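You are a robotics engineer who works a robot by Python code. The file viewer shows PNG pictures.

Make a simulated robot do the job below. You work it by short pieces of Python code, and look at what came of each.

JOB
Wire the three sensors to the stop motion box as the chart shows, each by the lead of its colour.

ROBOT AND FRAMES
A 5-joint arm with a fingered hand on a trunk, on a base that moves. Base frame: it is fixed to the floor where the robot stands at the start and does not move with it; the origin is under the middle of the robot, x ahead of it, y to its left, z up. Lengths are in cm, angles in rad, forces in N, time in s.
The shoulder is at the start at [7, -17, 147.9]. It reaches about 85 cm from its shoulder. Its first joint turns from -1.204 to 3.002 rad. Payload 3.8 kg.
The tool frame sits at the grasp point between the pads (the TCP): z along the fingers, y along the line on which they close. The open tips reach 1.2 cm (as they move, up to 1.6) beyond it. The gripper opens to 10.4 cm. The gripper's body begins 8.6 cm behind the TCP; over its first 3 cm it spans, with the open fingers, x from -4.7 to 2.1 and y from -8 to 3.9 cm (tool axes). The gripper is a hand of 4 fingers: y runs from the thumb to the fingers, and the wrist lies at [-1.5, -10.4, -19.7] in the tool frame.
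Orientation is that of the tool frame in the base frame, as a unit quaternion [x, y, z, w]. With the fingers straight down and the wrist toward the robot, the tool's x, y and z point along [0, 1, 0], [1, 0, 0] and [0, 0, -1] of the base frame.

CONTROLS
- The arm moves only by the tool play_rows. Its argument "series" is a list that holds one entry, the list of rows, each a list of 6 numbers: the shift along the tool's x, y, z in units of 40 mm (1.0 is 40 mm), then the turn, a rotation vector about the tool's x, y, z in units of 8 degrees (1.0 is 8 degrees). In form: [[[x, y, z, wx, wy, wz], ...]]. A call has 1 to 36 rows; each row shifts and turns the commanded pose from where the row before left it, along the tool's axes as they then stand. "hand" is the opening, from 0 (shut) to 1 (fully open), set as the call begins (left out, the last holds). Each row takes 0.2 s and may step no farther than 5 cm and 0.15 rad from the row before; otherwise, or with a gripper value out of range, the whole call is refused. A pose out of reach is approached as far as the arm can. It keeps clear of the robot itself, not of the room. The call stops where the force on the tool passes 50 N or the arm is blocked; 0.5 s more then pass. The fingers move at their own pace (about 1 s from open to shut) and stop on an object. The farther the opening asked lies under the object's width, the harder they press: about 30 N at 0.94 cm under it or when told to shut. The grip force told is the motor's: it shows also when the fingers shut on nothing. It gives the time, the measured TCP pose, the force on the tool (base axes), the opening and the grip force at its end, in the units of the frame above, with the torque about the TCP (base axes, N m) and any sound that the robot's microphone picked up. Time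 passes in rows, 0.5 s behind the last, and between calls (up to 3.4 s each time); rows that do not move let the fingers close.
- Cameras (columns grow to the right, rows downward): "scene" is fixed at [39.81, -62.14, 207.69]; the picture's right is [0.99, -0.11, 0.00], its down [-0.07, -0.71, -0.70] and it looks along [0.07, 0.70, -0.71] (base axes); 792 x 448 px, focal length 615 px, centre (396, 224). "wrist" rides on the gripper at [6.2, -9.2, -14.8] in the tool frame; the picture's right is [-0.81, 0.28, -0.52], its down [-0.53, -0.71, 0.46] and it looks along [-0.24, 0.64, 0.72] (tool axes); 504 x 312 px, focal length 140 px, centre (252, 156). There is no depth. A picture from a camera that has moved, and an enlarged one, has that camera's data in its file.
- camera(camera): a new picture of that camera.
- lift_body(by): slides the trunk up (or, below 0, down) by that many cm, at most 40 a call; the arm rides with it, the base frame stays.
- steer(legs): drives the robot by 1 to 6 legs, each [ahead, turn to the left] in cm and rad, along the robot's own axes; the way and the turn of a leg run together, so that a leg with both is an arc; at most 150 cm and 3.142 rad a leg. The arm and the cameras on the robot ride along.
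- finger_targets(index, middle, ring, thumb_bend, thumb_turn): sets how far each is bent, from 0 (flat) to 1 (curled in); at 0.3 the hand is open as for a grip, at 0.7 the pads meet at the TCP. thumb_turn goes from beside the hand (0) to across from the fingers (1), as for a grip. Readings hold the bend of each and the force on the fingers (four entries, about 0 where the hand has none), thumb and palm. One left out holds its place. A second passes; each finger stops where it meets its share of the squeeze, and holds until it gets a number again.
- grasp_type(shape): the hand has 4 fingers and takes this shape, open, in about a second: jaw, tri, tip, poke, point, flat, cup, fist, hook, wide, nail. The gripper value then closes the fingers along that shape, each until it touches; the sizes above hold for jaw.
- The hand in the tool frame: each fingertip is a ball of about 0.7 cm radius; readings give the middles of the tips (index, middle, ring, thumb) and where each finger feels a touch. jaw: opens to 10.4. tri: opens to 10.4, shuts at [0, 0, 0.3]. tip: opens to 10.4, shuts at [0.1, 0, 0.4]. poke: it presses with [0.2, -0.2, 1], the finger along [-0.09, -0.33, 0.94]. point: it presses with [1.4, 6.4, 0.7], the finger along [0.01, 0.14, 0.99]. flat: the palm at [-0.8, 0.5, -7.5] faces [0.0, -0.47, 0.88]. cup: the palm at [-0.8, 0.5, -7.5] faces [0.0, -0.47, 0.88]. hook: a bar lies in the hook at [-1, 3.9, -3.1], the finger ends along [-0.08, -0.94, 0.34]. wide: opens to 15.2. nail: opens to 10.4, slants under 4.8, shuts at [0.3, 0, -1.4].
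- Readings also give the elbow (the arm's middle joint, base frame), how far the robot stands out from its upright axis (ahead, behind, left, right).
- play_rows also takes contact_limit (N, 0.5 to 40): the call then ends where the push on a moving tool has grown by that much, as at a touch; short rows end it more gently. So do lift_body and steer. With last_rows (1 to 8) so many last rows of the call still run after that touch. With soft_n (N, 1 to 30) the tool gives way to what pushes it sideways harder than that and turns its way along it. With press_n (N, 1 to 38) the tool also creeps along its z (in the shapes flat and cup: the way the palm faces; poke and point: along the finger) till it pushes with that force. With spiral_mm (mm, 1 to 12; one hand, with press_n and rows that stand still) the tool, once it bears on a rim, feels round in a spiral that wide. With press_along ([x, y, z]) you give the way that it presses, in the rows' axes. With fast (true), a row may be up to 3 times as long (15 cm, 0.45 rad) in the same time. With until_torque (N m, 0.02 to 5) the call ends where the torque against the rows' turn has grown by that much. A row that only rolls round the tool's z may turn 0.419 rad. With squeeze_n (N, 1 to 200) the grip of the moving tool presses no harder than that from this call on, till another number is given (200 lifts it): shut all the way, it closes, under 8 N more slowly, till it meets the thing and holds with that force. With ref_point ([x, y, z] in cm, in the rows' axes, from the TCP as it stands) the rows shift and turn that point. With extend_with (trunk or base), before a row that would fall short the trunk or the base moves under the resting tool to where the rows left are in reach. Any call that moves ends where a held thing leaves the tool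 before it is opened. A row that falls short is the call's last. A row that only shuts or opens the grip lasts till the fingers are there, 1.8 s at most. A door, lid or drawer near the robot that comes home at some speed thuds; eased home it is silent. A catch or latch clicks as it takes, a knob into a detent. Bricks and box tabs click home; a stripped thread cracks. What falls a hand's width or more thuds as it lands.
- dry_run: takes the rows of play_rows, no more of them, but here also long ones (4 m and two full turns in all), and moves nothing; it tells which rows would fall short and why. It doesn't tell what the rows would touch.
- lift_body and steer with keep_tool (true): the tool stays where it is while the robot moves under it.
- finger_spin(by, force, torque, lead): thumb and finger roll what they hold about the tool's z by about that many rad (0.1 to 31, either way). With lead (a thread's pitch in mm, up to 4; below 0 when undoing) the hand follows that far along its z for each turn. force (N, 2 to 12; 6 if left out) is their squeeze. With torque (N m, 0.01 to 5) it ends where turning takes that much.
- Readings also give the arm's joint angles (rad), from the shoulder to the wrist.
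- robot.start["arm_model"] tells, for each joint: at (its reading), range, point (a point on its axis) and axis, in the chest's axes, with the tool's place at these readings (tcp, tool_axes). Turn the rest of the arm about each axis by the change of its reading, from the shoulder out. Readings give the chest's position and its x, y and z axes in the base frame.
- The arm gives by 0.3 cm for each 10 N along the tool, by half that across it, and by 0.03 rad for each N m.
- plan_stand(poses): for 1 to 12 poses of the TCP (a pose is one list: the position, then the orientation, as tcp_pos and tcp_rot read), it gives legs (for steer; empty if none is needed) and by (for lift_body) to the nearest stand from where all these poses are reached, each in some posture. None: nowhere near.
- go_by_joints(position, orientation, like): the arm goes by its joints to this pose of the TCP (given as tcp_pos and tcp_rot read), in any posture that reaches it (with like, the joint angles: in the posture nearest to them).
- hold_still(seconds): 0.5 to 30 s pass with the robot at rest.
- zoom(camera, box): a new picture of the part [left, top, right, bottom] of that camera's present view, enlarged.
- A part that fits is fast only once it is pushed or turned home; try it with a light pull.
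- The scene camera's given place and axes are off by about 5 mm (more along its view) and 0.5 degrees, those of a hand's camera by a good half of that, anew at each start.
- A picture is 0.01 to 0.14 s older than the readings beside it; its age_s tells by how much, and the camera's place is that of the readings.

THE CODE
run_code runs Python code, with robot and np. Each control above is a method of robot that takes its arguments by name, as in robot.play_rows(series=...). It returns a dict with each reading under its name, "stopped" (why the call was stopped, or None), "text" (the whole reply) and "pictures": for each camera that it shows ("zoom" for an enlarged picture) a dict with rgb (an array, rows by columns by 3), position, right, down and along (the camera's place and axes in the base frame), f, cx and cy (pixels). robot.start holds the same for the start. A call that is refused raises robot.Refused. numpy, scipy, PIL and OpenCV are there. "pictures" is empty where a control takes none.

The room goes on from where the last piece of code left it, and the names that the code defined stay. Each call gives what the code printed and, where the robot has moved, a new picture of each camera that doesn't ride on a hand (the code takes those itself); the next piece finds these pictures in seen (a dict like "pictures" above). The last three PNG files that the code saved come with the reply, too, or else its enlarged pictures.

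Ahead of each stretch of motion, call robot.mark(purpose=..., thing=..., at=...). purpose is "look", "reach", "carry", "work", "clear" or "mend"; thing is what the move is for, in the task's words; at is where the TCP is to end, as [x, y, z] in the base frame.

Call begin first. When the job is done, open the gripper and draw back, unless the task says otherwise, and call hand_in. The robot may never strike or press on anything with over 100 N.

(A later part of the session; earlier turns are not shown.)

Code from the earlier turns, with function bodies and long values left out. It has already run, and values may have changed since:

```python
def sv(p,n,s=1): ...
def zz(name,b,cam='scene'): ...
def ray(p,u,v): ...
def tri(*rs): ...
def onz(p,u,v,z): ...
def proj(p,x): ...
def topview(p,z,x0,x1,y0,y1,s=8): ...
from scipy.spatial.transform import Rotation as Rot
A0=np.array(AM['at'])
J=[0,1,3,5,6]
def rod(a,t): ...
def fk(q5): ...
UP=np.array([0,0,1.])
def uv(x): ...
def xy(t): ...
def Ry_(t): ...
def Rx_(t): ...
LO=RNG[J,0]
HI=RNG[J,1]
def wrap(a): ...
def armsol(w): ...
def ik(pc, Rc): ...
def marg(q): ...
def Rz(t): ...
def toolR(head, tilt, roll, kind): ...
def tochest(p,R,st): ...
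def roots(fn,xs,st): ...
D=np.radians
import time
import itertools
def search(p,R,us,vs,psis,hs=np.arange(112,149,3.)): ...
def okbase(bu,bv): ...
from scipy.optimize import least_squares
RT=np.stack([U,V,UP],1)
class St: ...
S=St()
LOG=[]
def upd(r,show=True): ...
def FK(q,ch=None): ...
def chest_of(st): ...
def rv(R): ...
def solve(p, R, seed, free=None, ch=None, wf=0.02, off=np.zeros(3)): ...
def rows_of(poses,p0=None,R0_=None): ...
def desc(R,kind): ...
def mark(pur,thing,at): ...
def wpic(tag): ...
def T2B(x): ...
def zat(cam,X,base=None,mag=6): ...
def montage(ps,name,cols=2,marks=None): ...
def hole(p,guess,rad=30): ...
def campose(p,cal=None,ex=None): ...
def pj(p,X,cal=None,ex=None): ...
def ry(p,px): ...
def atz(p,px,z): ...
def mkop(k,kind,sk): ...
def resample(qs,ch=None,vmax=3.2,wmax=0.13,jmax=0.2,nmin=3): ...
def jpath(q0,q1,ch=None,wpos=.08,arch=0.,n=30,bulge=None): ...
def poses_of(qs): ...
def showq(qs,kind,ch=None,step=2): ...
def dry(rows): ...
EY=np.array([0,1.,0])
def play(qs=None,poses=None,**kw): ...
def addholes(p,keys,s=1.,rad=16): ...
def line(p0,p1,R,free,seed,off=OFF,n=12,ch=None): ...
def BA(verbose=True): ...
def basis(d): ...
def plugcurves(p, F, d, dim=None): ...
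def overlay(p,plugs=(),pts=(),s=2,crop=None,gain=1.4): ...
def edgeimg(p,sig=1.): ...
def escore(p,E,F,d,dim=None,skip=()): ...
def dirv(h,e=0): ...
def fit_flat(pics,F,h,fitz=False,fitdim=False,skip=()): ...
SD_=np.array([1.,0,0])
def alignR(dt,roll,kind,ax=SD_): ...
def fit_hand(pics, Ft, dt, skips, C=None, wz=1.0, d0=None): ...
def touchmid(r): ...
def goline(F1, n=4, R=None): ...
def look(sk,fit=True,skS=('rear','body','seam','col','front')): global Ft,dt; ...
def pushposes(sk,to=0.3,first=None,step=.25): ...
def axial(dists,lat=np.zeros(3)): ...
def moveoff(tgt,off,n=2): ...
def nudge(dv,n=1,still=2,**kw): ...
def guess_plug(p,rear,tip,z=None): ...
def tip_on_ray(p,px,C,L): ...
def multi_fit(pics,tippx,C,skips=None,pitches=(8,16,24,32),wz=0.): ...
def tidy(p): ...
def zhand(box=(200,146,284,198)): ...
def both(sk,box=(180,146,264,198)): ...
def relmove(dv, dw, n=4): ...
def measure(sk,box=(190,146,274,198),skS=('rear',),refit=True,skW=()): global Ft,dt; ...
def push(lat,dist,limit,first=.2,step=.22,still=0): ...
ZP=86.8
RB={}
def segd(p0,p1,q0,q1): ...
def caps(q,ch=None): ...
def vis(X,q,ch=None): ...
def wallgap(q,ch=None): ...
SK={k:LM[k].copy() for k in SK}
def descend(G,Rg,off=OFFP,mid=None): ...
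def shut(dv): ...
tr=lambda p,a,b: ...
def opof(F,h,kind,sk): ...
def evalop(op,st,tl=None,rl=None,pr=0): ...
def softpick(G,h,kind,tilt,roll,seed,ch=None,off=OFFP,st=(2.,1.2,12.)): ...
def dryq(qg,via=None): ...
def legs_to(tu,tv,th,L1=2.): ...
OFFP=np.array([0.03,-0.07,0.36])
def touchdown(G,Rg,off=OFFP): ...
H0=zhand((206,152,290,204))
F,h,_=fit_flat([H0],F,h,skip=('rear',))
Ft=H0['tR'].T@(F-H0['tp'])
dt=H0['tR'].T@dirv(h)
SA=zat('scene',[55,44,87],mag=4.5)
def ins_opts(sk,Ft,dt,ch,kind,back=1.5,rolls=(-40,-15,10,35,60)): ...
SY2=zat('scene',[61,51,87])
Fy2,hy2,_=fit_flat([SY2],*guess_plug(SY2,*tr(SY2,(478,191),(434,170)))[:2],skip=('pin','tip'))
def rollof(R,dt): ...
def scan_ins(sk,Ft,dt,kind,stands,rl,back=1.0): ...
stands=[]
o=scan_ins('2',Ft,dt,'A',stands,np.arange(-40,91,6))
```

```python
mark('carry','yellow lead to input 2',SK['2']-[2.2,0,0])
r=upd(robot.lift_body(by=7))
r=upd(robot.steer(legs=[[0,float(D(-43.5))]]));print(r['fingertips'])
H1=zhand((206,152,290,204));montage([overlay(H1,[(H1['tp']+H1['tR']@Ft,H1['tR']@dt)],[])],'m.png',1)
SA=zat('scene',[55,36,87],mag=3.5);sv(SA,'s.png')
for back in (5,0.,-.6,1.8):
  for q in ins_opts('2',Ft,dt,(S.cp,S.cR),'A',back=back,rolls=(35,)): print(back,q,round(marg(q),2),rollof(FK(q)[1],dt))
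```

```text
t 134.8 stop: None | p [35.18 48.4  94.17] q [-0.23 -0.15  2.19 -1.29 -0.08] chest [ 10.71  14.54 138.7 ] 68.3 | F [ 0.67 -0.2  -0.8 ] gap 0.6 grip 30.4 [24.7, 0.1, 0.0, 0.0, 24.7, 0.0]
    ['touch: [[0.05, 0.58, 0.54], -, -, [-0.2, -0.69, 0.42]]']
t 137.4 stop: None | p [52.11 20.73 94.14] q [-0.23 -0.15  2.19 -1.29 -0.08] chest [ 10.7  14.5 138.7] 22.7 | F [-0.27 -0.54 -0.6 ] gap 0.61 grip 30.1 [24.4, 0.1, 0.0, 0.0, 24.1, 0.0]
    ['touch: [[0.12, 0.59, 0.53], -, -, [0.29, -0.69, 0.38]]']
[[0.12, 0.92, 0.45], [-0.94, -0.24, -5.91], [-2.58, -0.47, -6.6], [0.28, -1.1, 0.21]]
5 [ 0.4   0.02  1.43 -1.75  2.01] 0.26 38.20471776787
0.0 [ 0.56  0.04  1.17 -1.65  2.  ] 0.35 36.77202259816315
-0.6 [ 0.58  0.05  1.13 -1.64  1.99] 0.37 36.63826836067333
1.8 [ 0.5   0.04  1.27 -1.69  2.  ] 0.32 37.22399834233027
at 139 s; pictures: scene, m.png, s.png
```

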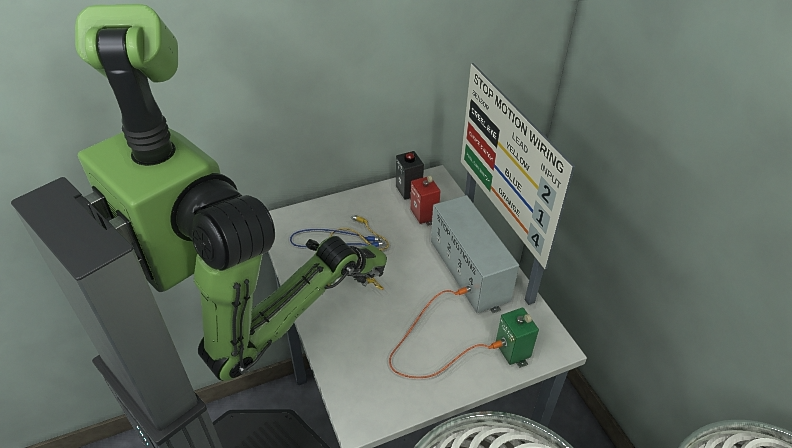

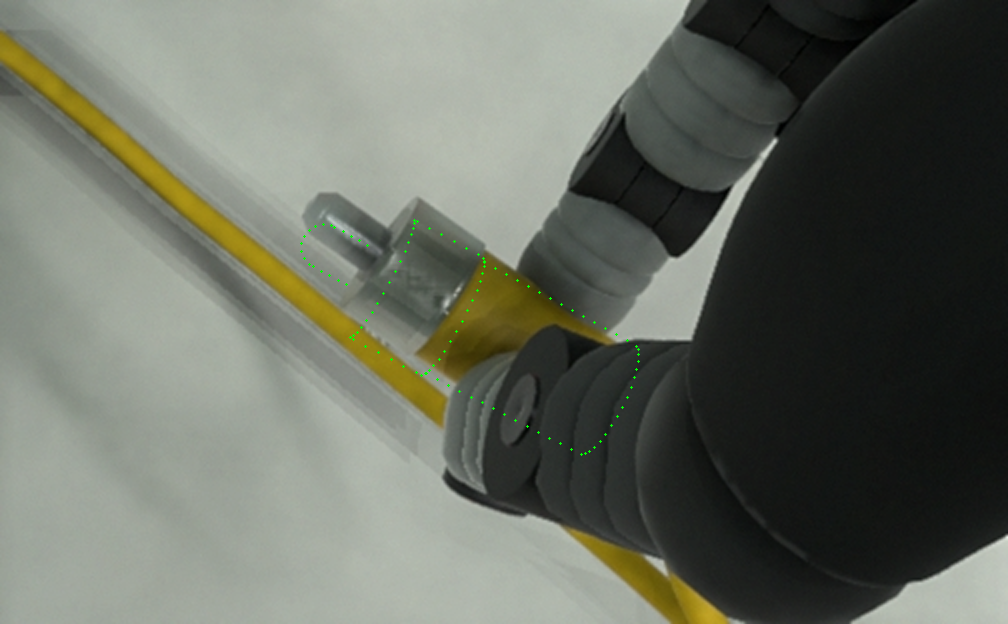

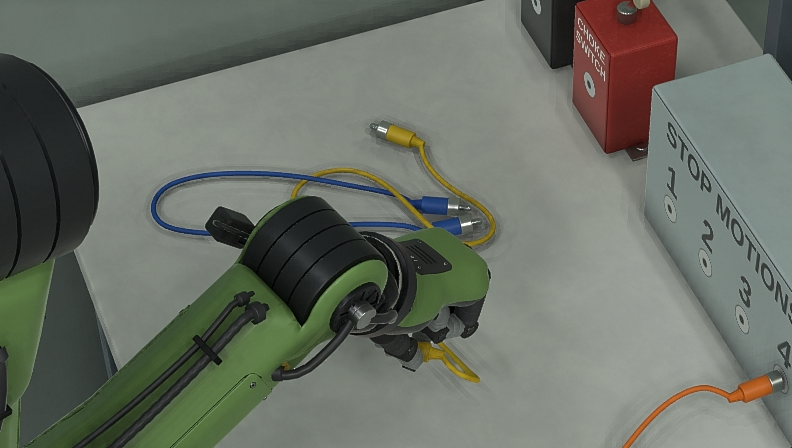

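```python
Ft,dt=fit_hand([H1],Ft+[0,.25,0],(dt+[0,.1,0])/np.linalg.norm(dt+[0,.1,0]),[('rear',)],touchmid(S.r)+[0,0,.08],wz=1.);print(Ft,dt)
qi=ins_opts('2',Ft,dt,(S.cp,S.cR),'A',back=5,rolls=(35,))[0]
qs=resample(jpath(S.q,qi,wpos=.12,arch=1.,bulge=[-1.5,-1,0]),vmax=2.6,wmax=.12);showq(qs,'A',step=4);dry(rows_of(poses_of(qs)))
r=play(qs);print(r['fingertips'])
H2=zhand((196,140,280,192));Hs=tidy(zat('wrist',SK['2']));SC2=zat('scene',SK['2']-[4,0,0]);SC2['tp'],SC2['tR']=H2['tp'],H2['tR']
Fw=H2['tp']+H2['tR']@Ft;dw=H2['tR']@dt
montage([overlay(H2,[(Fw,dw)],[SK['2']],s=1.5),overlay(Hs,[(Fw,dw)],[SK['2'],SK['1'],SK['3']],s=1.5)],'m.png',2);montage([overlay(SC2,[(Fw,dw)],[SK['2']],s=2,crop=(Fw+[1,0,0],900,600))],'s.png',1)
```

```text
[2.25 0.13 0.61] [0.99 0.11 0.06]
[52.26 20.65 94.17] [22.2, 1.4, 6.8] el [ 18.   4. 105.] wr [ 44.  13. 113.] [-0.22 -0.14  2.19 -1.3  -0.03]
[55.39 20.42 93.94] [2.2, -8.4, 16.5] el [ 23.   3. 105.] wr [ 48.  13. 114.] [-0.09 -0.05  2.09 -1.44  0.45]
[59.01 20.54 93.36] [-19.7, -20.7, 20.3] el [ 28.   4. 105.] wr [ 53.  14. 114.] [ 0.05 -0.    1.94 -1.57  0.91]
[62.89 20.95 92.56] [-44.8, -31.2, 17.4] el [ 33.   5. 106.] wr [ 58.  15. 114.] [ 0.2   0.02  1.75 -1.68  1.35]
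[67.04 21.63 91.6 ] [-73.7, -37.1, 10.2] el [ 37.   6. 108.] wr [ 63.  17. 113.] [ 0.35  0.02  1.51 -1.72  1.78]
[68.23 21.85 91.32] [-81.8, -37.8, 8.3] el [ 38.   7. 108.] wr [ 64.  18. 113.] [ 0.39  0.02  1.44 -1.72  1.91]
DRY: every row is in reach
fingertips at the last pose, as now bent (base frame): [[58.9, 41.2, 91.6], [58.4, 37.7, 95.4], [57.0, 36.9, 96.0], [60.3, 40.8, 91.3]]
t 144.9 stop: None | p [68.14 21.86 91.3 ] q [ 0.39  0.02  1.45 -1.72  1.9 ] chest [ 10.73  14.53 138.7 ] 22.7 | F [-0.28 -0.23 -0.1 ] gap 0.01 grip 30.0 [0.0, 0.1, 0.0, 0.0, 0.0, 0.0]
    ["joints allow a turn about the tool's z of: [0.0, 0.0]"]
   err [-0.09  0.01 -0.02] [ 0.11  0.02 -0.29]
[[0.45, -0.73, -0.07], [-0.94, -0.24, -5.91], [-2.58, -0.3, -6.63], [1.46, 0.64, -0.25]]
at 146 s; pictures: scene, m.png, s.png
```

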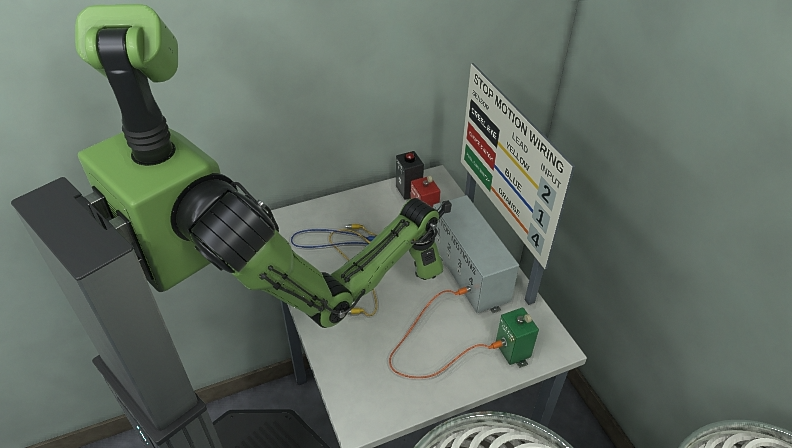

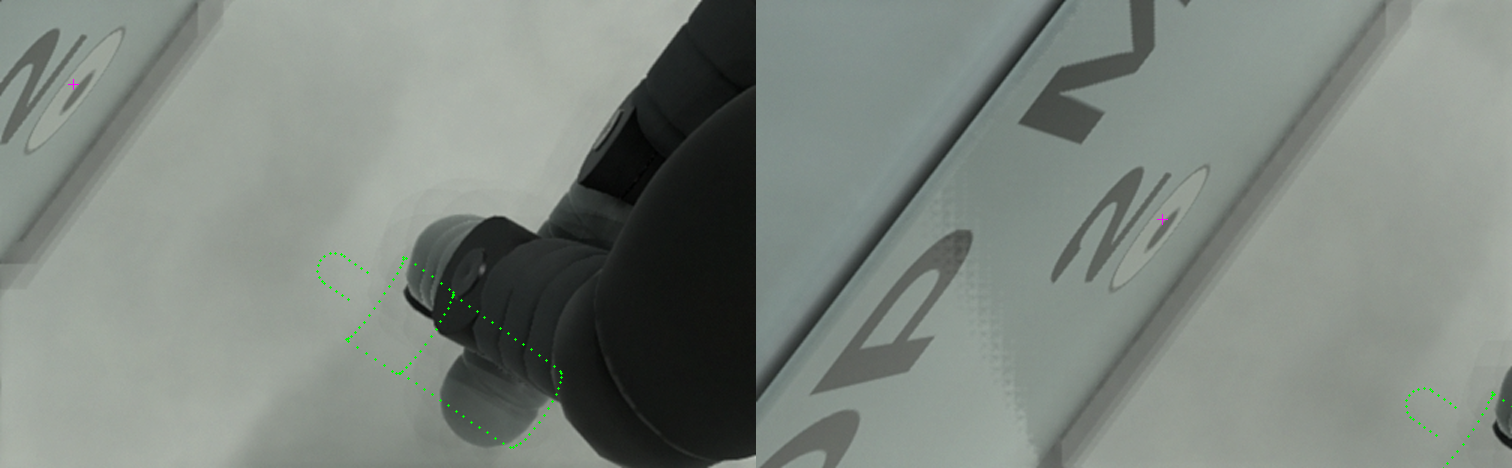

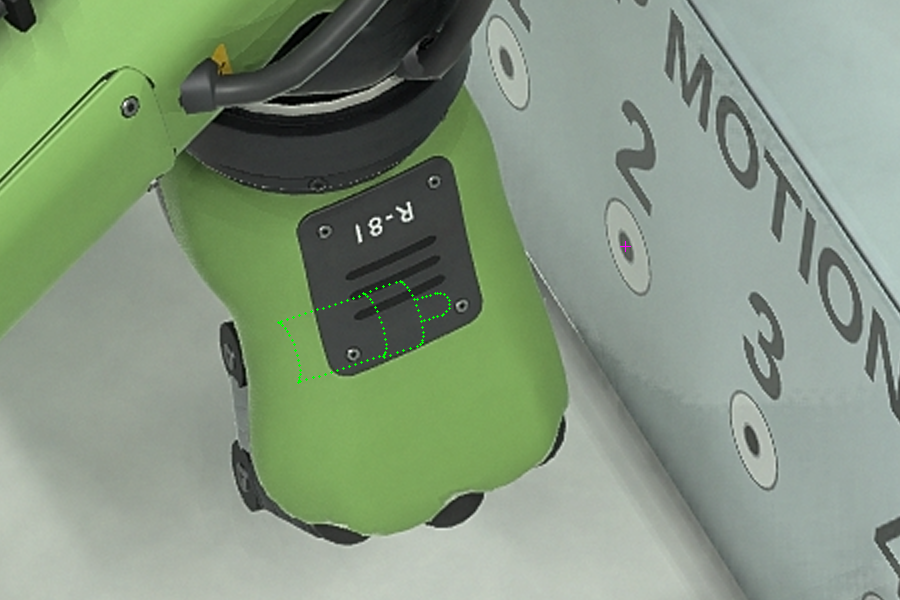

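```python
SA=zat('scene',[52,32,87],mag=3.2);sv(SA,'s.png')
p=wpic('x');p['cam']='wrist';tidy(p);sv(np.clip(p['rgb']*1.3,0,255).astype('u1'),'w.png',2)
print(LOG[-1]['text'])
```

```text
clock: 144.9
tcp_pos: [58.77, 40.83, 91.3]
tcp_rot: [0.925, 0.185, -0.003, -0.331]
wrist_force: [-0.2, -0.3, -0.1]
moment: [0.03, -0.02, 0.02]
finger_gap: 0.01
grasp_force: 30.0
shape: tip
bend: [0.74, 1.0, 1.0, 0.77, 0.96]
finger forces: [0.0, 0.1, 0.0, 0.0, 0.0, 0.0]
fingertips: [[0.45, -0.73, -0.07], [-0.94, -0.24, -5.91], [-2.58, -0.3, -6.63], [1.46, 0.64, -0.25]]
joint angles: [0.387, 0.021, 0.0, 1.45, 0.0, -1.721, 1.902]
elbow: [34.73, 17.64, 108.43]
joints allow a turn about the tool's z of: [0.0, 0.0]
trunk travel left (down, up): [-83.9, 10.1]
robot x, y, heading: [5.75, 17.15, 0.693]
stands out: [60.8, 27.2, 30.9, 30.9]
chest position: [6.01, 17.03, 138.7]
chest axes: [[0.7694, 0.6387, -0.0002], [-0.6387, 0.7694, 0.0002], [0.0003, 0.0, 1.0]]
at 151 s; pictures: s.png, w.png
```

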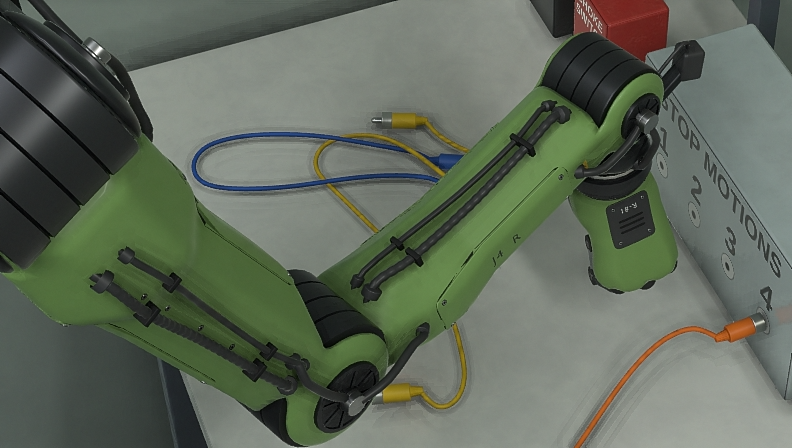

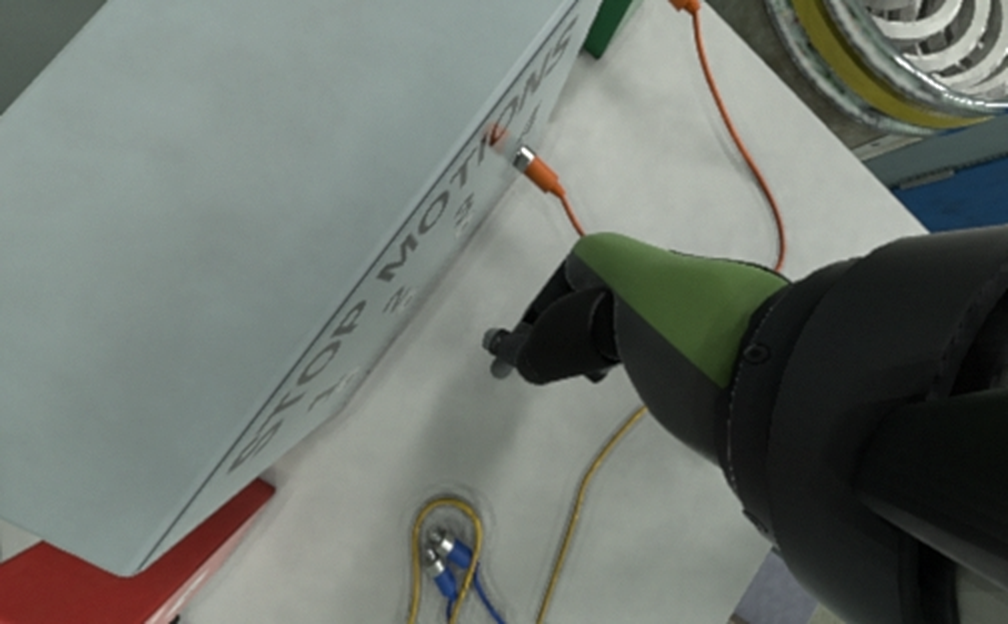

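```python
tr=lambda p,a,b:(pj(p,atz(SA,a,ZP)),pj(p,atz(SA,b,ZP)))
SY=zat('scene',atz(SA,(400,394),ZP));SY2=zat('scene',atz(SA,(400,121),ZP))
Fy1,hy1,_=fit_flat([SY],*guess_plug(SY,*tr(SY,(410,393),(366,397)))[:2],skip=('pin','tip'));Fy2,hy2,_=fit_flat([SY2],*guess_plug(SY2,*tr(SY2,(417,121),(374,120)))[:2])
print(Fy1,np.degrees(hy1),Fy2,np.degrees(hy2))
montage([overlay(SY,[(Fy1,dirv(hy1))],s=2,crop=(Fy1,600,400)),overlay(SY2,[(Fy2,dirv(hy2))],s=2,crop=(Fy2,600,400))],'s.png',2)
BODY=2.1;t=time.time()
for nm,op in (('y1',opof(Fy1,hy1,'A','2')),('y2',opof(Fy2,hy2,'A','blk'))):
    o=[]
    for st in itertools.product(range(-9,16,3),range(-12,25,4),range(30,121,8),(126,132,138,144)):
        if np.hypot(36.2-st[0],10.5+st[1])<35: continue
        s_=(st[0],st[1],D(st[2]),st[3])
        for r in evalop(op,s_,tl=[5,13,21,29,37],rl=np.arange(-20,61,10),pr=-2):
            w=wallgap(r[6],chest_of(s_))[0]
            if w>2.5 and r[6][2]>.6: o.append((st,)+r+(float(w),))
    o.sort(key=lambda r:-r[1]);RB[nm]=o;print(nm,len(o),time.time()-t)
    for r in o[:12]:print('  ',r)
```

```text
[46.15 18.3  86.8 ] 163.3672538496339 [57.7  47.19 86.8 ] 176.4920873838575
y1 103 7.239395380020142
   ((-6, 8, 54, 126), 0.27, 15, 21, 1, 0, array([-0.88,  1.76,  1.75,  0.25,  1.65]), array([ 0.9 ,  0.59,  0.74, -1.67,  2.17]), 32.8)
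   ((-9, 8, 78, 132), 0.25, 36, 3, 0, 0, array([-0.91,  1.24,  1.  ,  1.03,  1.69]), array([ 0.39,  0.92,  0.69, -1.44,  2.64]), 26.2)
   ((-6, 16, 46, 126), 0.25, 14, 21, 1, 0, array([-0.9 ,  1.79,  1.73,  0.33,  1.55]), array([ 0.88,  0.55,  0.82, -1.69,  2.07]), 32.6)
   ((0, -4, 86, 138), 0.25, 31, 4, 0, 0, array([-0.89,  1.13,  1.37,  0.49,  1.62]), array([ 0.43,  0.8 ,  0.63, -1.52,  2.75]), 26.4)
   ((-6, 24, 38, 126), 0.23, 11, 22, 1, 0, array([-0.93,  1.83,  1.71,  0.39,  1.44]), array([ 0.95,  0.51,  0.73, -1.66,  1.91]), 32.9)
   ((0, -8, 70, 126), 0.23, 15, 19, 1, 0, array([-0.84,  1.69,  1.92, -0.1 ,  1.82]), array([ 0.87,  0.64,  0.75, -1.78,  2.39]), 31.8)
   ((-9, 12, 70, 132), 0.22, 30, 6, 0, 0, array([-0.94,  1.34,  1.16,  0.88,  1.61]), array([ 0.5 ,  0.86,  0.73, -1.46,  2.48]), 26.9)
   ((-3, 8, 54, 126), 0.21, 22, 20, 1, 0, array([-0.89,  1.72,  1.78,  0.3 ,  1.69]), array([ 0.7 ,  0.58,  1.1 , -1.8 ,  2.32]), 31.9)
   ((-3, 16, 46, 126), 0.21, 21, 20, 1, 0, array([-0.92,  1.76,  1.75,  0.41,  1.6 ]), array([ 0.67,  0.55,  1.18, -1.8 ,  2.22]), 32.0)
   ((-3, 4, 86, 138), 0.2, 36, -3, 0, 0, array([-0.91,  1.05,  1.08,  0.87,  1.6 ]), array([ 0.24,  0.86,  0.67, -1.49,  2.8 ]), 24.5)
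   ((-3, 8, 78, 138), 0.19, 29, -2, 0, 0, array([-0.96,  1.14,  1.27,  0.68,  1.5 ]), array([ 0.32,  0.82,  0.74, -1.54,  2.63]), 24.8)
   ((0, 4, 78, 138), 0.19, 28, 0, 0, 0, array([-0.96,  1.16,  1.45,  0.48,  1.51]), array([ 0.34,  0.77,  0.84, -1.64,  2.66]), 25.3)
y2 0 10.953474998474121
at 155 s; pictures: s.png
```

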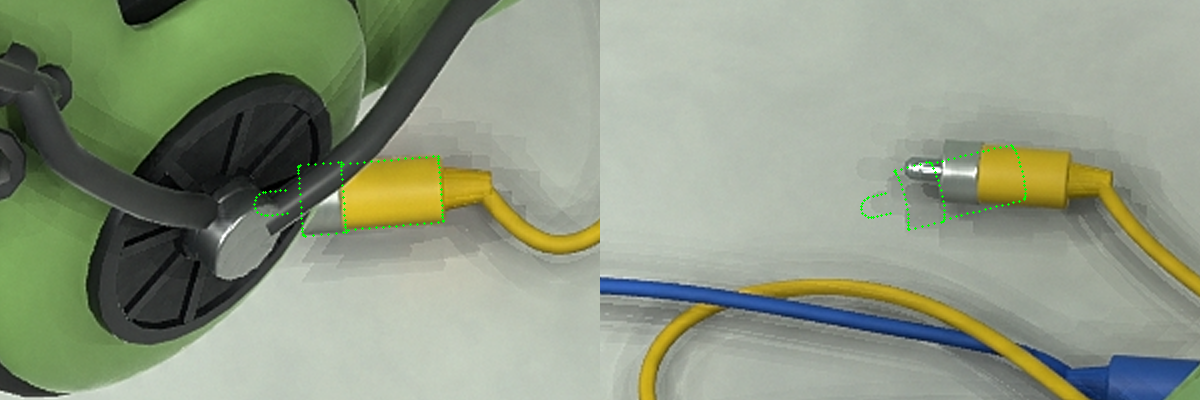

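```python
def dq(qg,n=None,lab=''):
    qg=np.array(qg);qs=resample([S.q+(qg-S.q)*s for s in np.linspace(0,1,30)],vmax=4.5,wmax=.14,jmax=.15)
    r=robot.dry_run(series=[rows_of(poses_of(qs))[:36]]);t=r['text'].split('\n')[0]
    import re
    m=re.search(r'row (\d+)',t);print(qg,len(qs),t[:230],qs[int(m.group(1))-1] if m else '')
for qg in ([-0.88,1.76,1.75,0.25,1.65],[-0.91,1.24,1.0,1.03,1.69],[-0.89,1.13,1.37,0.49,1.62],[-0.84,1.69,1.92,-0.1,1.82],[-0.8,1.56,2.3,-0.55,1.99],[-0.9,2.3,1.8,0.9,1.3],[-.68,1.3,1.02,.14,.91]):
    dq(qg)
```

```text
[-0.88  1.76  1.75  0.25  1.65] 24 would fall short: row 21, 23 (row 21: the arm can't take that pose from this posture; short by 2.5 cm and 0.14 rad; no clear posture reaches the last pose from here; with extend_with the robot looks for a place from which the rows [-0.77  1.61  1.72  0.09  1.67]
[-0.91  1.24  1.    1.03  1.69] 21 would fall short: row 16 (row 16: the arm can't take that pose from this posture; short by 1.1 cm and 0.035 rad; no clear posture reaches the last pose from here; with extend_with the robot looks for a place from which the rows ar [-0.62  0.97  1.1   0.42  1.74]
[-0.89  1.13  1.37  0.49  1.62] 19 would fall short: row 16 (row 16: the arm can't take that pose from this posture; short by 1.3 cm and 0.07 rad; no clear posture reaches the last pose from here; it does with the base -30.0 cm ahead and 0.0 to the left and the tru [-0.74  1.    1.38  0.23  1.65]
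[-0.84  1.69  1.92 -0.1   1.82] 22 would fall short: row 21 (row 21: the arm can't take that pose from this posture; short by 2.3 cm and 0.105 rad; another posture of the arm reaches the last pose; with extend_with the robot looks for a place from which the rows ar [-0.82  1.67  1.91 -0.12  1.82]
[-0.8   1.56  2.3  -0.55  1.99] 19 every row is in reach 
[-0.9  2.3  1.8  0.9  1.3] 32 would fall short: row 21, 24, 26, 27, 28, 29, 30, 31 (row 21: the arm can't take that pose from this posture; short by 1.2 cm and 0.07 rad; another posture of the arm reaches the last pose; with extend_with the robot looks for a p [-0.51  1.6   1.69  0.1   1.48]
[-0.68  1.3   1.02  0.14  0.91] 22 would fall short: row 20 (row 20: the arm can't take that pose from this posture; short by 1.0 cm and 0.07 rad; no clear posture reaches the last pose from here; with extend_with the robot looks for a place from which the rows are [-0.62  1.23  1.04  0.04  0.96]
at 158 s; pictures: scene
```

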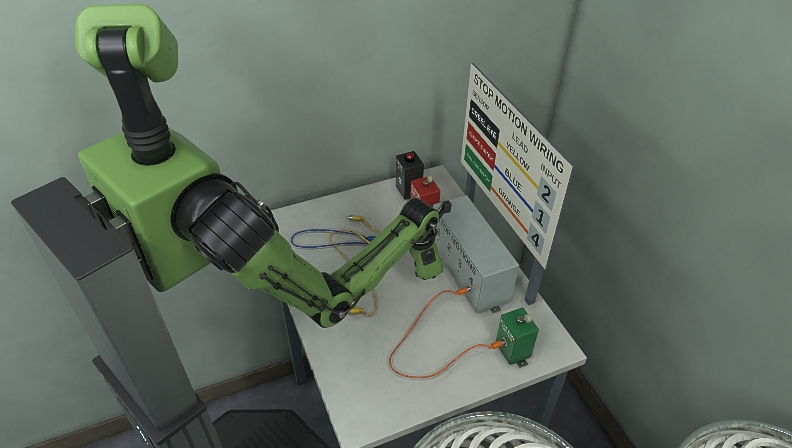

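```python
def bpose(t,R): return [float(x) for x in RT@t],[float(x) for x in Rot.from_matrix(RT@R).as_quat()]
def J6(q):
    t,R,pts,ax=fk(q);Jm=np.array([np.r_[np.cross(a,t-p_)/30,a] for a,p_ in zip(ax,pts)]).T
    return np.linalg.det(np.c_[Jm,[0,0,1,0,0,0]]),np.linalg.svd(Jm)[1][-1]
for qg in ([-0.88,1.76,1.75,0.25,1.65],[-0.91,1.24,1.0,1.03,1.69],[-0.89,1.13,1.37,0.49,1.62],[-.68,1.3,1.02,.14,.91],[-.3,1.15,.9,.3,.75],[.7,.8,.7,-1.4,-1.2]):
    t_,R_,_=FK(np.array(qg));a,b=bpose(t_,R_);r=robot.plan_stand(poses=[a+b]);print(qg,np.round(J6(np.array(qg)),3),r['text'][:200])
for qg in ([-0.77,1.61,1.72,0.09,1.67],[-0.62,0.97,1.1,0.42,1.74],[-0.74,1.,1.38,0.23,1.65],[-0.62,1.23,1.04,0.04,0.96],[-0.78,1.56,2.33,-0.73,1.88],S.q,A0[J],[.1,.26,1.9,-1.3,.9],[.66,.61,.78,-1.46,2.15]): print(qg,np.round(J6(np.array(qg)),3))
qg=np.array([-.68,1.3,1.02,.14,.91]);qs=resample([S.q+(qg-S.q)*s for s in np.linspace(0,1,30)],vmax=3,wmax=.1,jmax=.1)
print([round(float(J6(q)[0]),2) for q in qs]);print(robot.dry_run(series=[rows_of(poses_of(qs))[:36]])['text'])
```

```text
[-0.88, 1.76, 1.75, 0.25, 1.65] [0.96 0.44] legs: []
by: 0.0
[-0.91, 1.24, 1.0, 1.03, 1.69] [1.34 0.51] legs: [[0.0, 0.785], [-10.61, 0.0], [0.0, -1.047]]
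by: -10.0
[-0.89, 1.13, 1.37, 0.49, 1.62] [1.23 0.43] legs: []
by: 0.0
[-0.68, 1.3, 1.02, 0.14, 0.91] [0.64 0.33] legs: [[0.0, 0.588], [-27.04, 0.0], [0.0, -0.588]]
by: -10.0
[-0.3, 1.15, 0.9, 0.3, 0.75] [0.49 0.32] legs: [[0.0, 0.927], [-37.5, 0.0], [0.0, -0.927]]
by: 0.0
[0.7, 0.8, 0.7, -1.4, -1.2] [-0.25  0.29] legs: [[15.0, 0.0], [0.0, -0.262]]
by: 10.0
[-0.77, 1.61, 1.72, 0.09, 1.67] [0.86 0.43]
[-0.62, 0.97, 1.1, 0.42, 1.74] [0.91 0.36]
[-0.74, 1.0, 1.38, 0.23, 1.65] [0.89 0.39]
[-0.62, 1.23, 1.04, 0.04, 0.96] [0.52 0.3 ]
[-0.78, 1.56, 2.33, -0.73, 1.88] [0.3  0.21]
[ 0.39  0.02  1.45 -1.72  1.9 ] [-0.01  0.46]
[-0.92  2.37  2.4  -0.83  2.37] [0.29 0.22]
[0.1, 0.26, 1.9, -1.3, 0.9] [-0.19  0.53]
[0.66, 0.61, 0.78, -1.46, 2.15] [-0.29  0.27]
[-0.02, -0.05, -0.09, -0.13, -0.17, -0.22, -0.26, -0.31, -0.35, -0.39, -0.43, -0.46, -0.48, -0.49, -0.49, -0.47, -0.44, -0.4, -0.34, -0.26, -0.18, -0.09, 0.0, 0.1, 0.19, 0.29, 0.38, 0.47, 0.56, 0.62, 0.64]
would fall short: row 30 (row 30: the arm can't take that pose from this posture; short by 1.2 cm and 0.07 rad; no clear posture reaches the last pose from here; with extend_with the robot looks for a place from which the rows are in reach)
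fingertips at the last pose, as now bent (base frame): [[75.5, -21.9, 94.8], [74.6, -20.3, 100.4], [75.1, -21.2, 101.9], [76.0, -20.1, 94.5]]
at 158 s; pictures: scene
```

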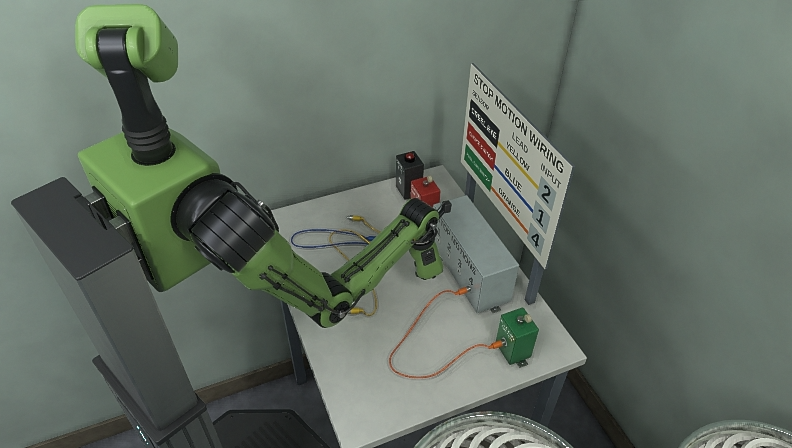

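```python
for qg in ([.3,.3,1.2,.5,1.5],[-.68,1.3,1.02,-.8,.91],[-.3,1.15,.9,.3,.75],[0,1.3,1.02,.14,.91],[-.68,.5,1.02,.14,.91],[-.3,1.15,1.3,.3,.75],[-.5,1.3,1.5,-.3,.9],[.7,.8,.7,-1.4,-1.2],[-.9,1.2,1.4,-.5,1.6]):
    dq(qg)
```

```text
[0.3 0.3 1.2 0.5 1.5] 17 every row is in reach 
[-0.68  1.3   1.02 -0.8   0.91] 24 would fall short: row 21 (row 21: the arm can't take that pose from this posture; short by 1.2 cm and 0.035 rad; no clear posture reaches the last pose from here; with extend_with the robot looks for a place from which the rows ar [-0.56  1.16  1.07 -0.9   1.02]
[-0.3   1.15  0.9   0.3   0.75] 20 every row is in reach 
[0.   1.3  1.02 0.14 0.91] 20 every row is in reach 
[-0.68  0.5   1.02  0.14  0.91] 17 every row is in reach 
[-0.3   1.15  1.3   0.3   0.75] 21 every row is in reach 
[-0.5  1.3  1.5 -0.3  0.9] 20 every row is in reach 
[ 0.7  0.8  0.7 -1.4 -1.2] 23 every row is in reach 
[-0.9  1.2  1.4 -0.5  1.6] 19 every row is in reach
at 158 s; pictures: scene
```

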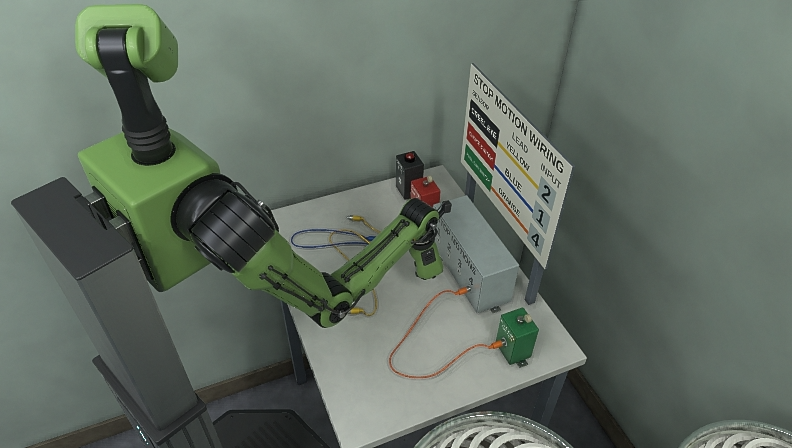

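```python
op=opof(Fy1,hy1,'A','2');Gy=Fy1-BODY*dirv(hy1)
for st in [(-2.5,7,78,138.7),(-2.5,7,75,138.7),(-2.5,7,82,138.7),(0,3,82,138.7),(1,3,78,138.7),(-1,5,80,138.7),(-2.5,7,78,135),(-4,2,84,135),(-4,8,72,132)]:
    s_=(st[0],st[1],D(st[2]),st[3]);ch=chest_of(s_)
    for r in evalop(op,s_,tl=[5,13,21,29,37,45],rl=np.arange(-20,61,10),pr=-2): print(st,r,vis(SK['2']-SD_*.3,r[6],ch),np.round(J6(r[5]),2),np.round(J6(r[6]),2))
```

```text
(-2.5, 7, 75, 138.7) (0.19, 21, 2, 0, 0, array([-0.96,  1.19,  1.45,  0.4 ,  1.41]), array([ 0.51,  0.78,  0.58, -1.5 ,  2.47])) ('palm2', np.float64(0.6)) [1.23 0.43] [-0.52  0.28]
(-2.5, 7, 82, 138.7) (0.2, 32, -4, 0, 0, array([-0.95,  1.08,  1.19,  0.76,  1.52]), array([ 0.26,  0.84,  0.71, -1.52,  2.71])) ('palm2', np.float64(1.8)) [1.37 0.45] [-0.67  0.31]
(0, 3, 82, 138.7) (0.21, 31, -1, 0, 0, array([-0.94,  1.1 ,  1.34,  0.59,  1.54]), array([ 0.28,  0.8 ,  0.8 , -1.6 ,  2.74])) ('palm2', np.float64(1.4)) [1.31 0.44] [-0.63  0.33]
(1, 3, 78, 138.7) (0.2, 24, 0, 0, 0, array([-0.96,  1.15,  1.54,  0.33,  1.45]), array([ 0.4 ,  0.75,  0.77, -1.64,  2.6 ])) ('palm2', np.float64(1.0)) [1.17 0.43] [-0.53  0.31]
(-1, 5, 80, 138.7) (0.2, 29, -1, 0, 0, array([-0.95,  1.12,  1.34,  0.58,  1.5 ]), array([ 0.31,  0.8 ,  0.77, -1.58,  2.68])) ('palm2', np.float64(1.4)) [1.31 0.44] [-0.61  0.32]
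(-2.5, 7, 78, 135) (0.18, 39, 1, 0, 0, array([-0.95,  1.17,  1.21,  0.86,  1.64]), array([ 0.17,  0.85,  1.02, -1.64,  2.82])) ('palm2', np.float64(2.0)) [1.41 0.48] [-0.63  0.38]
(-4, 2, 84, 135) (0.16, 40, 2, 0, 0, array([-0.89,  1.14,  1.1 ,  0.91,  1.7 ]), array([ 0.26,  0.88,  0.8 , -1.53,  2.84])) ('palm2', np.float64(1.9)) [1.37 0.48] [-0.62  0.34]
(-4, 8, 72, 132) (0.22, 39, 7, 0, 0, array([-0.93,  1.3 ,  1.27,  0.85,  1.69]), array([ 0.26,  0.83,  1.11, -1.64,  2.75])) ('palm2', np.float64(1.9)) [1.39 0.51] [-0.51  0.39]
at 158 s; pictures: none, as the robot has not moved
```

```python
stY=(-1,5,D(79),S.cp[2]);ch=chest_of(stY)
qp,e=solve(Gy,toolR(hy1,D(27),D(-2),'A'),np.array([-.95,1.12,1.34,.58,1.5]),free=EY,off=OFFP,ch=ch);print(qp,e,desc(FK(qp,ch)[1],'A'))
for dz in (3,6,9):
    qh,e=solve(Gy+UP*dz,toolR(hy1,D(27),D(-2),'A'),qp,free=EY,off=OFFP,ch=ch);print(qh,e,desc(FK(qh,ch)[1],'A'))
qh,e=solve(Gy+UP*7,toolR(hy1,D(27),D(-2),'A'),qp,free=EY,off=OFFP,ch=ch)
qu,e=solve(S.p+[-3,0,4],S.R,S.q,free=dt)
for wp,ar in ((.05,2.),(.1,2.),(.02,4)):
    qs=resample(jpath(S.q,qu,n=3)+jpath(qu,qh,wpos=wp,arch=ar)[1:],vmax=3.6,wmax=.14);print(len(qs),min(FK(q)[0][2] for q in qs[3:]),max(FK(q)[0][0] for q in qs[3:]));dry(rows_of(poses_of(qs)))
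qs=resample(jpath(S.q,qu,n=3)+jpath(qu,qh,wpos=.05,arch=2)[1:],vmax=3.6,wmax=.14);showq(qs,'A',step=3)
def legs2(tu,tv,th,a1=0.15):
    u0,v0=S.cp[:2];h0=np.arctan2(S.cR[1,0],S.cR[0,0]);dh=th-h0
    def sim(legs):
        u,v,h=u0,v0,h0;tr=[]
        for L,a in legs:
            for i in range(20): u+=L/20*np.cos(h+a/40);v+=L/20*np.sin(h+a/40);h+=a/20;tr.append((u,v,h))
        return np.array(tr)
    s=least_squares(lambda x:sim([[x[0],a1],[x[1],dh-a1]])[-1,:2]-[tu,tv],[-5,-5]);legs=[[float(s.x[0]),a1],[float(s.x[1]),float(dh-a1)]];return legs,sim(legs)
legs,trk=legs2(-1,5,D(79));print(legs,np.hypot(36.2-trk[:,0],10.5+trk[:,1]).min())
for u,v,h in trk[::6]:
    c=chest_of((u,v,h,S.cp[2]));print(FK(qh,c)[0],FK(qh,c)[2][2])
```

```text
[-0.96  1.13  1.39  0.52  1.48] 0.0001437843729652315 {'yhead': np.float64(73.4), 'yroll': np.float64(2.0), 'tilt': np.float64(26.6)}
[-0.95  1.16  1.28  0.76  1.62] 0.0035384399951635787 {'yhead': np.float64(73.4), 'yroll': np.float64(2.0), 'tilt': np.float64(37.1)}
[-0.92  1.17  1.2   0.97  1.74] 0.0067894689000668 {'yhead': np.float64(73.4), 'yroll': np.float64(2.0), 'tilt': np.float64(46.5)}
[-0.88  1.17  1.12  1.15  1.85] 0.009859578675935557 {'yhead': np.float64(73.4), 'yroll': np.float64(2.0), 'tilt': np.float64(55.2)}
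20 91.17189978485573 66.30296228679153
DRY: would fall short: row 14, 16, 17, 18, 19 (row 14: the arm can't take that pose from this posture; short by 2.4 cm and 0.07 rad; no clear posture reaches the last pose from here; it does with the tool turned by [0.227, 0.0, -0.14] rad about the base axes; with extend_with the robot looks for a place from which the rows are in reach)
fingertips at the last pose, as now bent (base frame): [[51.3, -4.9, 94.5], [54.7, -9.0, 97.3], [55.4, -10.4, 96.6], [52.2, -3.6, 95.5]]
21 93.70210140551796 64.43645057448933
DRY: would fall short: row 14, 16, 17, 18, 19, 20, 21 (row 14: the arm can't take that pose from this posture; short by 1.3 cm and 0.052 rad; no clear posture reaches the last pose from here; it does with the tool turned by [0.227, 0.0, -0.14] rad about the base axes; with extend_with the robot looks for a place from which the rows are in reach)
fingertips at the last pose, as now bent (base frame): [[51.3, -4.9, 94.5], [54.7, -9.0, 97.4], [55.4, -10.4, 96.6], [52.3, -3.6, 95.6]]
20 87.59734531200641 70.05768497206847
DRY: would fall short: row 14, 18 (row 14: the arm can't take that pose from this posture; short by 1.4 cm and 0.035 rad; no clear posture reaches the last pose from here; it does with the tool turned by [0.227, 0.0, -0.14] rad about the base axes; with extend_with the robot looks for a place from which the rows are in reach)
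fingertips at the last pose, as now bent (base frame): [[51.3, -4.9, 94.6], [54.7, -9.0, 97.4], [55.4, -10.4, 96.6], [52.2, -3.6, 95.6]]
[67.47 21.87 92.22] [-81.5, -38.0, 8.4] el [ 38.   7. 108.] wr [ 64.  18. 114.] [ 0.37  0.02  1.5  -1.76  1.9 ]
[66.12 17.55 93.18] [-70.4, -35.4, 24.2] el [ 32.   2. 106.] wr [ 58.  13. 113.] [ 0.16  0.09  1.79 -1.62  1.88]
[65.86 10.81 91.96] [-52.6, -23.3, 45.4] el [ 26.  -7. 106.] wr [ 51.   5. 108.] [-0.14  0.26  1.89 -1.07  1.86]
[63.54  4.64 91.69] [-35.3, -8.5, 54.6] el [ 22. -17. 110.] wr [ 47.  -4. 103.] [-0.39  0.51  1.85 -0.49  1.86]
[59.68 -2.07 91.18] [-16.3, 1.7, 55.6] el [ 23. -24. 117.] wr [ 45. -15. 101.] [-0.58  0.77  1.66  0.09  1.85]
[ 54.34 -10.71  91.73] [2.3, 4.9, 53.0] el [ 25. -29. 123.] wr [ 44. -28. 101.] [-0.74  1.    1.41  0.63  1.83]
[ 49.28 -18.69  93.68] [15.7, 2.5, 49.8] el [ 28. -30. 128.] wr [ 43. -37. 105.] [-0.89  1.16  1.19  0.99  1.78]
[ 48.7  -19.58  94.  ] [17.1, 2.0, 49.4] el [ 28. -31. 128.] wr [ 43. -38. 105.] [-0.91  1.17  1.17  1.03  1.78]
[[-8.862074600134903, 0.15], [-6.911987150243097, 0.8326728341156228]] 35.88442053999472
[ 48.57 -19.48  94.01] [ 27.82 -30.62 128.31]
[ 47.63 -18.82  94.01] [ 27.4  -30.89 128.31]
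[ 46.66 -18.21  94.01] [ 27.   -31.17 128.31]
[ 45.67 -17.64  94.01] [ 26.61 -31.48 128.31]
[49.01 -9.17 94.01] [ 33.35 -26.76 128.31]
[50.82  1.57 94.01] [ 40.   -19.35 128.31]
[49.92 12.42 94.01] [ 44.61 -10.52 128.31]
at 158 s; pictures: scene
```

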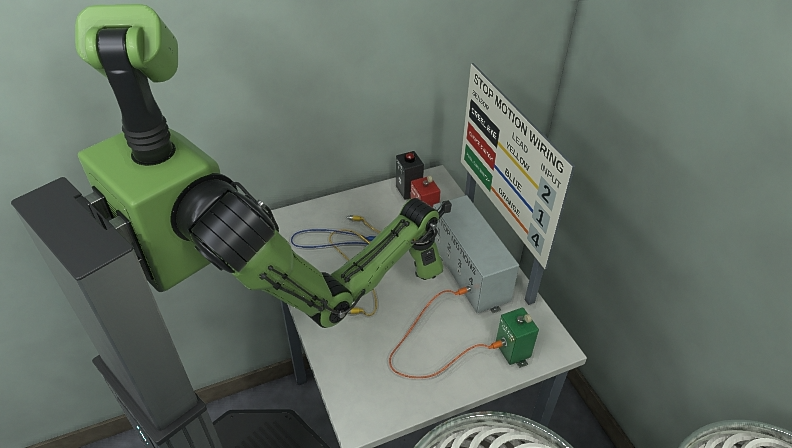

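```python
mark('mend','yellow lead, dropped plug',Gy)
HP=S.cp[2]
upd(robot.lift_body(by=8))
upd(robot.steer(legs=[[-14,0.35]]))
for ps in (77,79,81):
    ch=chest_of((S.cp[0],S.cp[1],D(ps),HP))
    q,e=solve(Gy,toolR(hy1,D(27),D(-2),'A'),np.array([-.95,1.12,1.34,.58,1.5]),free=EY,off=OFFP,ch=ch);print(ps,q,round(e,3),desc(FK(q,ch)[1],'A'),evalop(op,(S.cp[0],S.cp[1],D(ps),HP),tl=[13,21,29,37,45],rl=np.arange(-20,61,7),pr=-2))
    if ps==79: qp=q
showq([S.q+(qp-S.q)*s for s in np.linspace(0,1,9)],'A',step=1)
SA=zat('scene',[52,32,87],mag=3.2);sv(SA,'s.png')
```

```text
t 159.9 stop: None | p [68.17 21.84 99.47] q [ 0.39  0.02  1.46 -1.73  1.9 ] chest [ 10.75  14.48 146.38] 22.7 | F [ 0.55 -0.59 -0.2 ] gap 0.01 grip 30.1 [0.0, 0.0, 0.0, 0.0, 0.0, 0.0]
t 161.5 stop: None | p [50.61 33.14 99.21] q [ 0.39  0.02  1.46 -1.73  1.9 ] chest [ -1.06   7.05 146.45] 42.4 | F [ 0.37  0.52 -0.6 ] gap 0.01 grip 30.3 [0.0, 0.1, 0.0, 0.1, 0.0, 0.0]
77 [-0.97  1.14  1.4   0.52  1.45] 0.0 {'yhead': np.float64(73.4), 'yroll': np.float64(2.0), 'tilt': np.float64(25.7)} [(0.18, 26, -1, 0, 0, array([-0.97,  1.14,  1.4 ,  0.53,  1.46]), array([ 0.34,  0.78,  0.78, -1.59,  2.61]))]
79 [-0.97  1.11  1.32  0.62  1.48] 0.001 {'yhead': np.float64(73.4), 'yroll': np.float64(2.0), 'tilt': np.float64(29.0)} [(0.18, 30, -3, 0, 0, array([-0.97,  1.11,  1.32,  0.63,  1.49]), array([ 0.27,  0.8 ,  0.82, -1.59,  2.68]))]
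81 [-0.96  1.08  1.25  0.71  1.51] 0.002 {'yhead': np.float64(73.4), 'yroll': np.float64(2.0), 'tilt': np.float64(31.9)} [(0.19, 33, -4, 0, 0, array([-0.96,  1.08,  1.25,  0.73,  1.52]), array([ 0.21,  0.82,  0.83, -1.59,  2.75]))]
[50.47 33.1  99.27] [-62.0, -37.7, 8.2] el [ 27.   9. 116.] wr [ 48.  28. 121.] [ 0.39  0.02  1.46 -1.73  1.9 ]
[54.   24.96 92.77] [-55.0, -30.6, 17.0] el [ 27.   2. 114.] wr [ 48.  21. 114.] [ 0.22  0.16  1.44 -1.44  1.85]
[56.29 16.27 88.52] [-46.9, -22.0, 23.3] el [ 25.  -5. 114.] wr [ 47.  12. 109.] [ 0.05  0.3   1.43 -1.14  1.8 ]
[57.37  8.   86.46] [-37.3, -13.0, 26.8] el [ 24. -12. 115.] wr [ 46.   4. 105.] [-0.12  0.43  1.41 -0.85  1.74]
[57.25  0.9  86.22] [-25.7, -5.0, 27.8] el [ 24. -18. 118.] wr [ 45.  -5. 104.] [-0.29  0.57  1.39 -0.56  1.69]
[55.92 -4.67 87.28] [-12.0, 0.9, 27.0] el [ 24. -23. 122.] wr [ 43. -13. 104.] [-0.46  0.7   1.37 -0.26  1.64]
[53.36 -8.75 89.18] [3.6, 3.8, 25.7] el [ 24. -27. 126.] wr [ 42. -19. 106.] [-0.63  0.84  1.36  0.03  1.59]
[ 49.6  -11.68  91.67] [20.2, 3.7, 25.8] el [ 26. -29. 131.] wr [ 42. -25. 108.] [-0.8   0.98  1.34  0.33  1.53]
[ 44.86 -13.94  94.77] [36.7, 1.9, 29.0] el [ 28. -30. 135.] wr [ 43. -29. 111.] [-0.97  1.11  1.32  0.62  1.48]
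[ 44.86 -13.94  94.77] [36.7, 1.9, 29.0] el [ 28. -30. 135.] wr [ 43. -29. 111.] [-0.97  1.11  1.32  0.62  1.48]
at 162 s; pictures: scene, s.png
```

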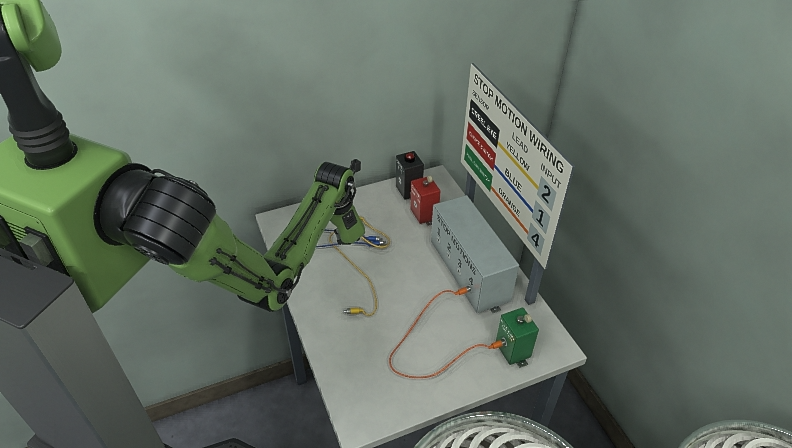

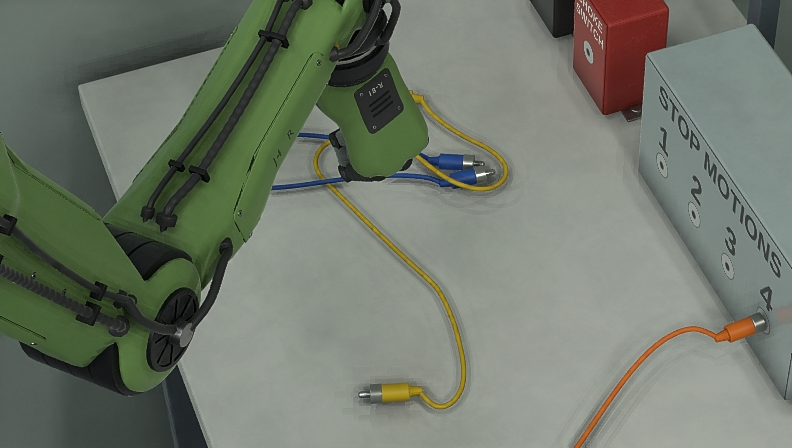

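```python
def zpath(q0,q1,arch=1.,wz=.5,wxy=.03,n=24,bulge=np.zeros(3),ch=None,qb=np.zeros(5)):
    p0=FK(q0,ch)[0];p1=FK(q1,ch)[0];qs=[q0];W=np.array([wxy,wxy,wz])
    for s in np.linspace(0,1,n+1)[1:-1]:
        b=4*s*(1-s);ql=q0+(q1-q0)*s+qb*b;pl=p0+(p1-p0)*s+(UP*arch+bulge)*b
        qs.append(least_squares(lambda q:np.r_[q-ql,(FK(q,ch)[0]-pl)*W],np.clip(ql,LO+.051,HI-.051),bounds=(LO+.05,HI-.05)).x)
    return qs+[q1]
cands=[]
for qb in ([0,0,0,0,0],[0,.3,0,0,0],[0,.3,.3,-.4,0],[0,0,.4,-.5,0],[0,.2,0,-.6,0],[-.3,0,.4,0,0],[0,.5,.2,-.6,-.3]):
    qs=resample(zpath(S.q,qp,qb=np.array(qb)),vmax=4.,wmax=.14);r=robot.dry_run(series=[rows_of(poses_of(qs))]);print(qb,len(qs),[round(float(J6(q)[0]),1) for q in qs],r['text'].split('\n')[0][:150]);cands.append(qs)
```

```text
[0, 0, 0, 0, 0] 19 [-0.0, -0.1, -0.1, -0.2, -0.2, -0.2, -0.2, -0.2, -0.1, 0.0, 0.2, 0.4, 0.6, 0.8, 1.0, 1.2, 1.3, 1.3, 1.3] every row is in reach
[0, 0.3, 0, 0, 0] 19 [-0.0, -0.1, -0.1, -0.2, -0.2, -0.3, -0.3, -0.2, -0.2, -0.0, 0.1, 0.3, 0.5, 0.8, 1.0, 1.1, 1.3, 1.3, 1.3] every row is in reach
[0, 0.3, 0.3, -0.4, 0] 19 [-0.0, -0.1, -0.1, -0.2, -0.3, -0.3, -0.3, -0.3, -0.2, -0.1, 0.0, 0.2, 0.4, 0.6, 0.9, 1.1, 1.2, 1.3, 1.3] would fall short: row 16, 17, 18, 19 (row 16: the arm can't take that pose from this posture; short by 3.3 cm and 0.105 rad; another posture of the ar
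[0, 0, 0.4, -0.5, 0] 19 [-0.0, -0.1, -0.1, -0.2, -0.3, -0.3, -0.3, -0.3, -0.2, -0.1, 0.1, 0.2, 0.5, 0.7, 0.9, 1.1, 1.2, 1.3, 1.3] every row is in reach
[0, 0.2, 0, -0.6, 0] 20 [-0.0, -0.1, -0.1, -0.2, -0.3, -0.3, -0.4, -0.4, -0.4, -0.3, -0.2, -0.0, 0.2, 0.4, 0.6, 0.9, 1.1, 1.2, 1.3, 1.3] every row is in reach
[-0.3, 0, 0.4, 0, 0] 19 [-0.0, -0.1, -0.1, -0.1, -0.2, -0.2, -0.2, -0.1, -0.1, 0.1, 0.2, 0.4, 0.6, 0.8, 1.0, 1.2, 1.3, 1.3, 1.3] would fall short: row 15, 16, 17, 18 (row 15: the arm can't take that pose from this posture; short by 4.0 cm and 0.105 rad; another posture of the ar
[0, 0.5, 0.2, -0.6, -0.3] 21 [-0.0, -0.1, -0.1, -0.2, -0.3, -0.3, -0.4, -0.4, -0.4, -0.4, -0.3, -0.2, 0.0, 0.2, 0.4, 0.7, 0.9, 1.1, 1.2, 1.3, 1.3] every row is in reach
at 162 s; pictures: scene
```

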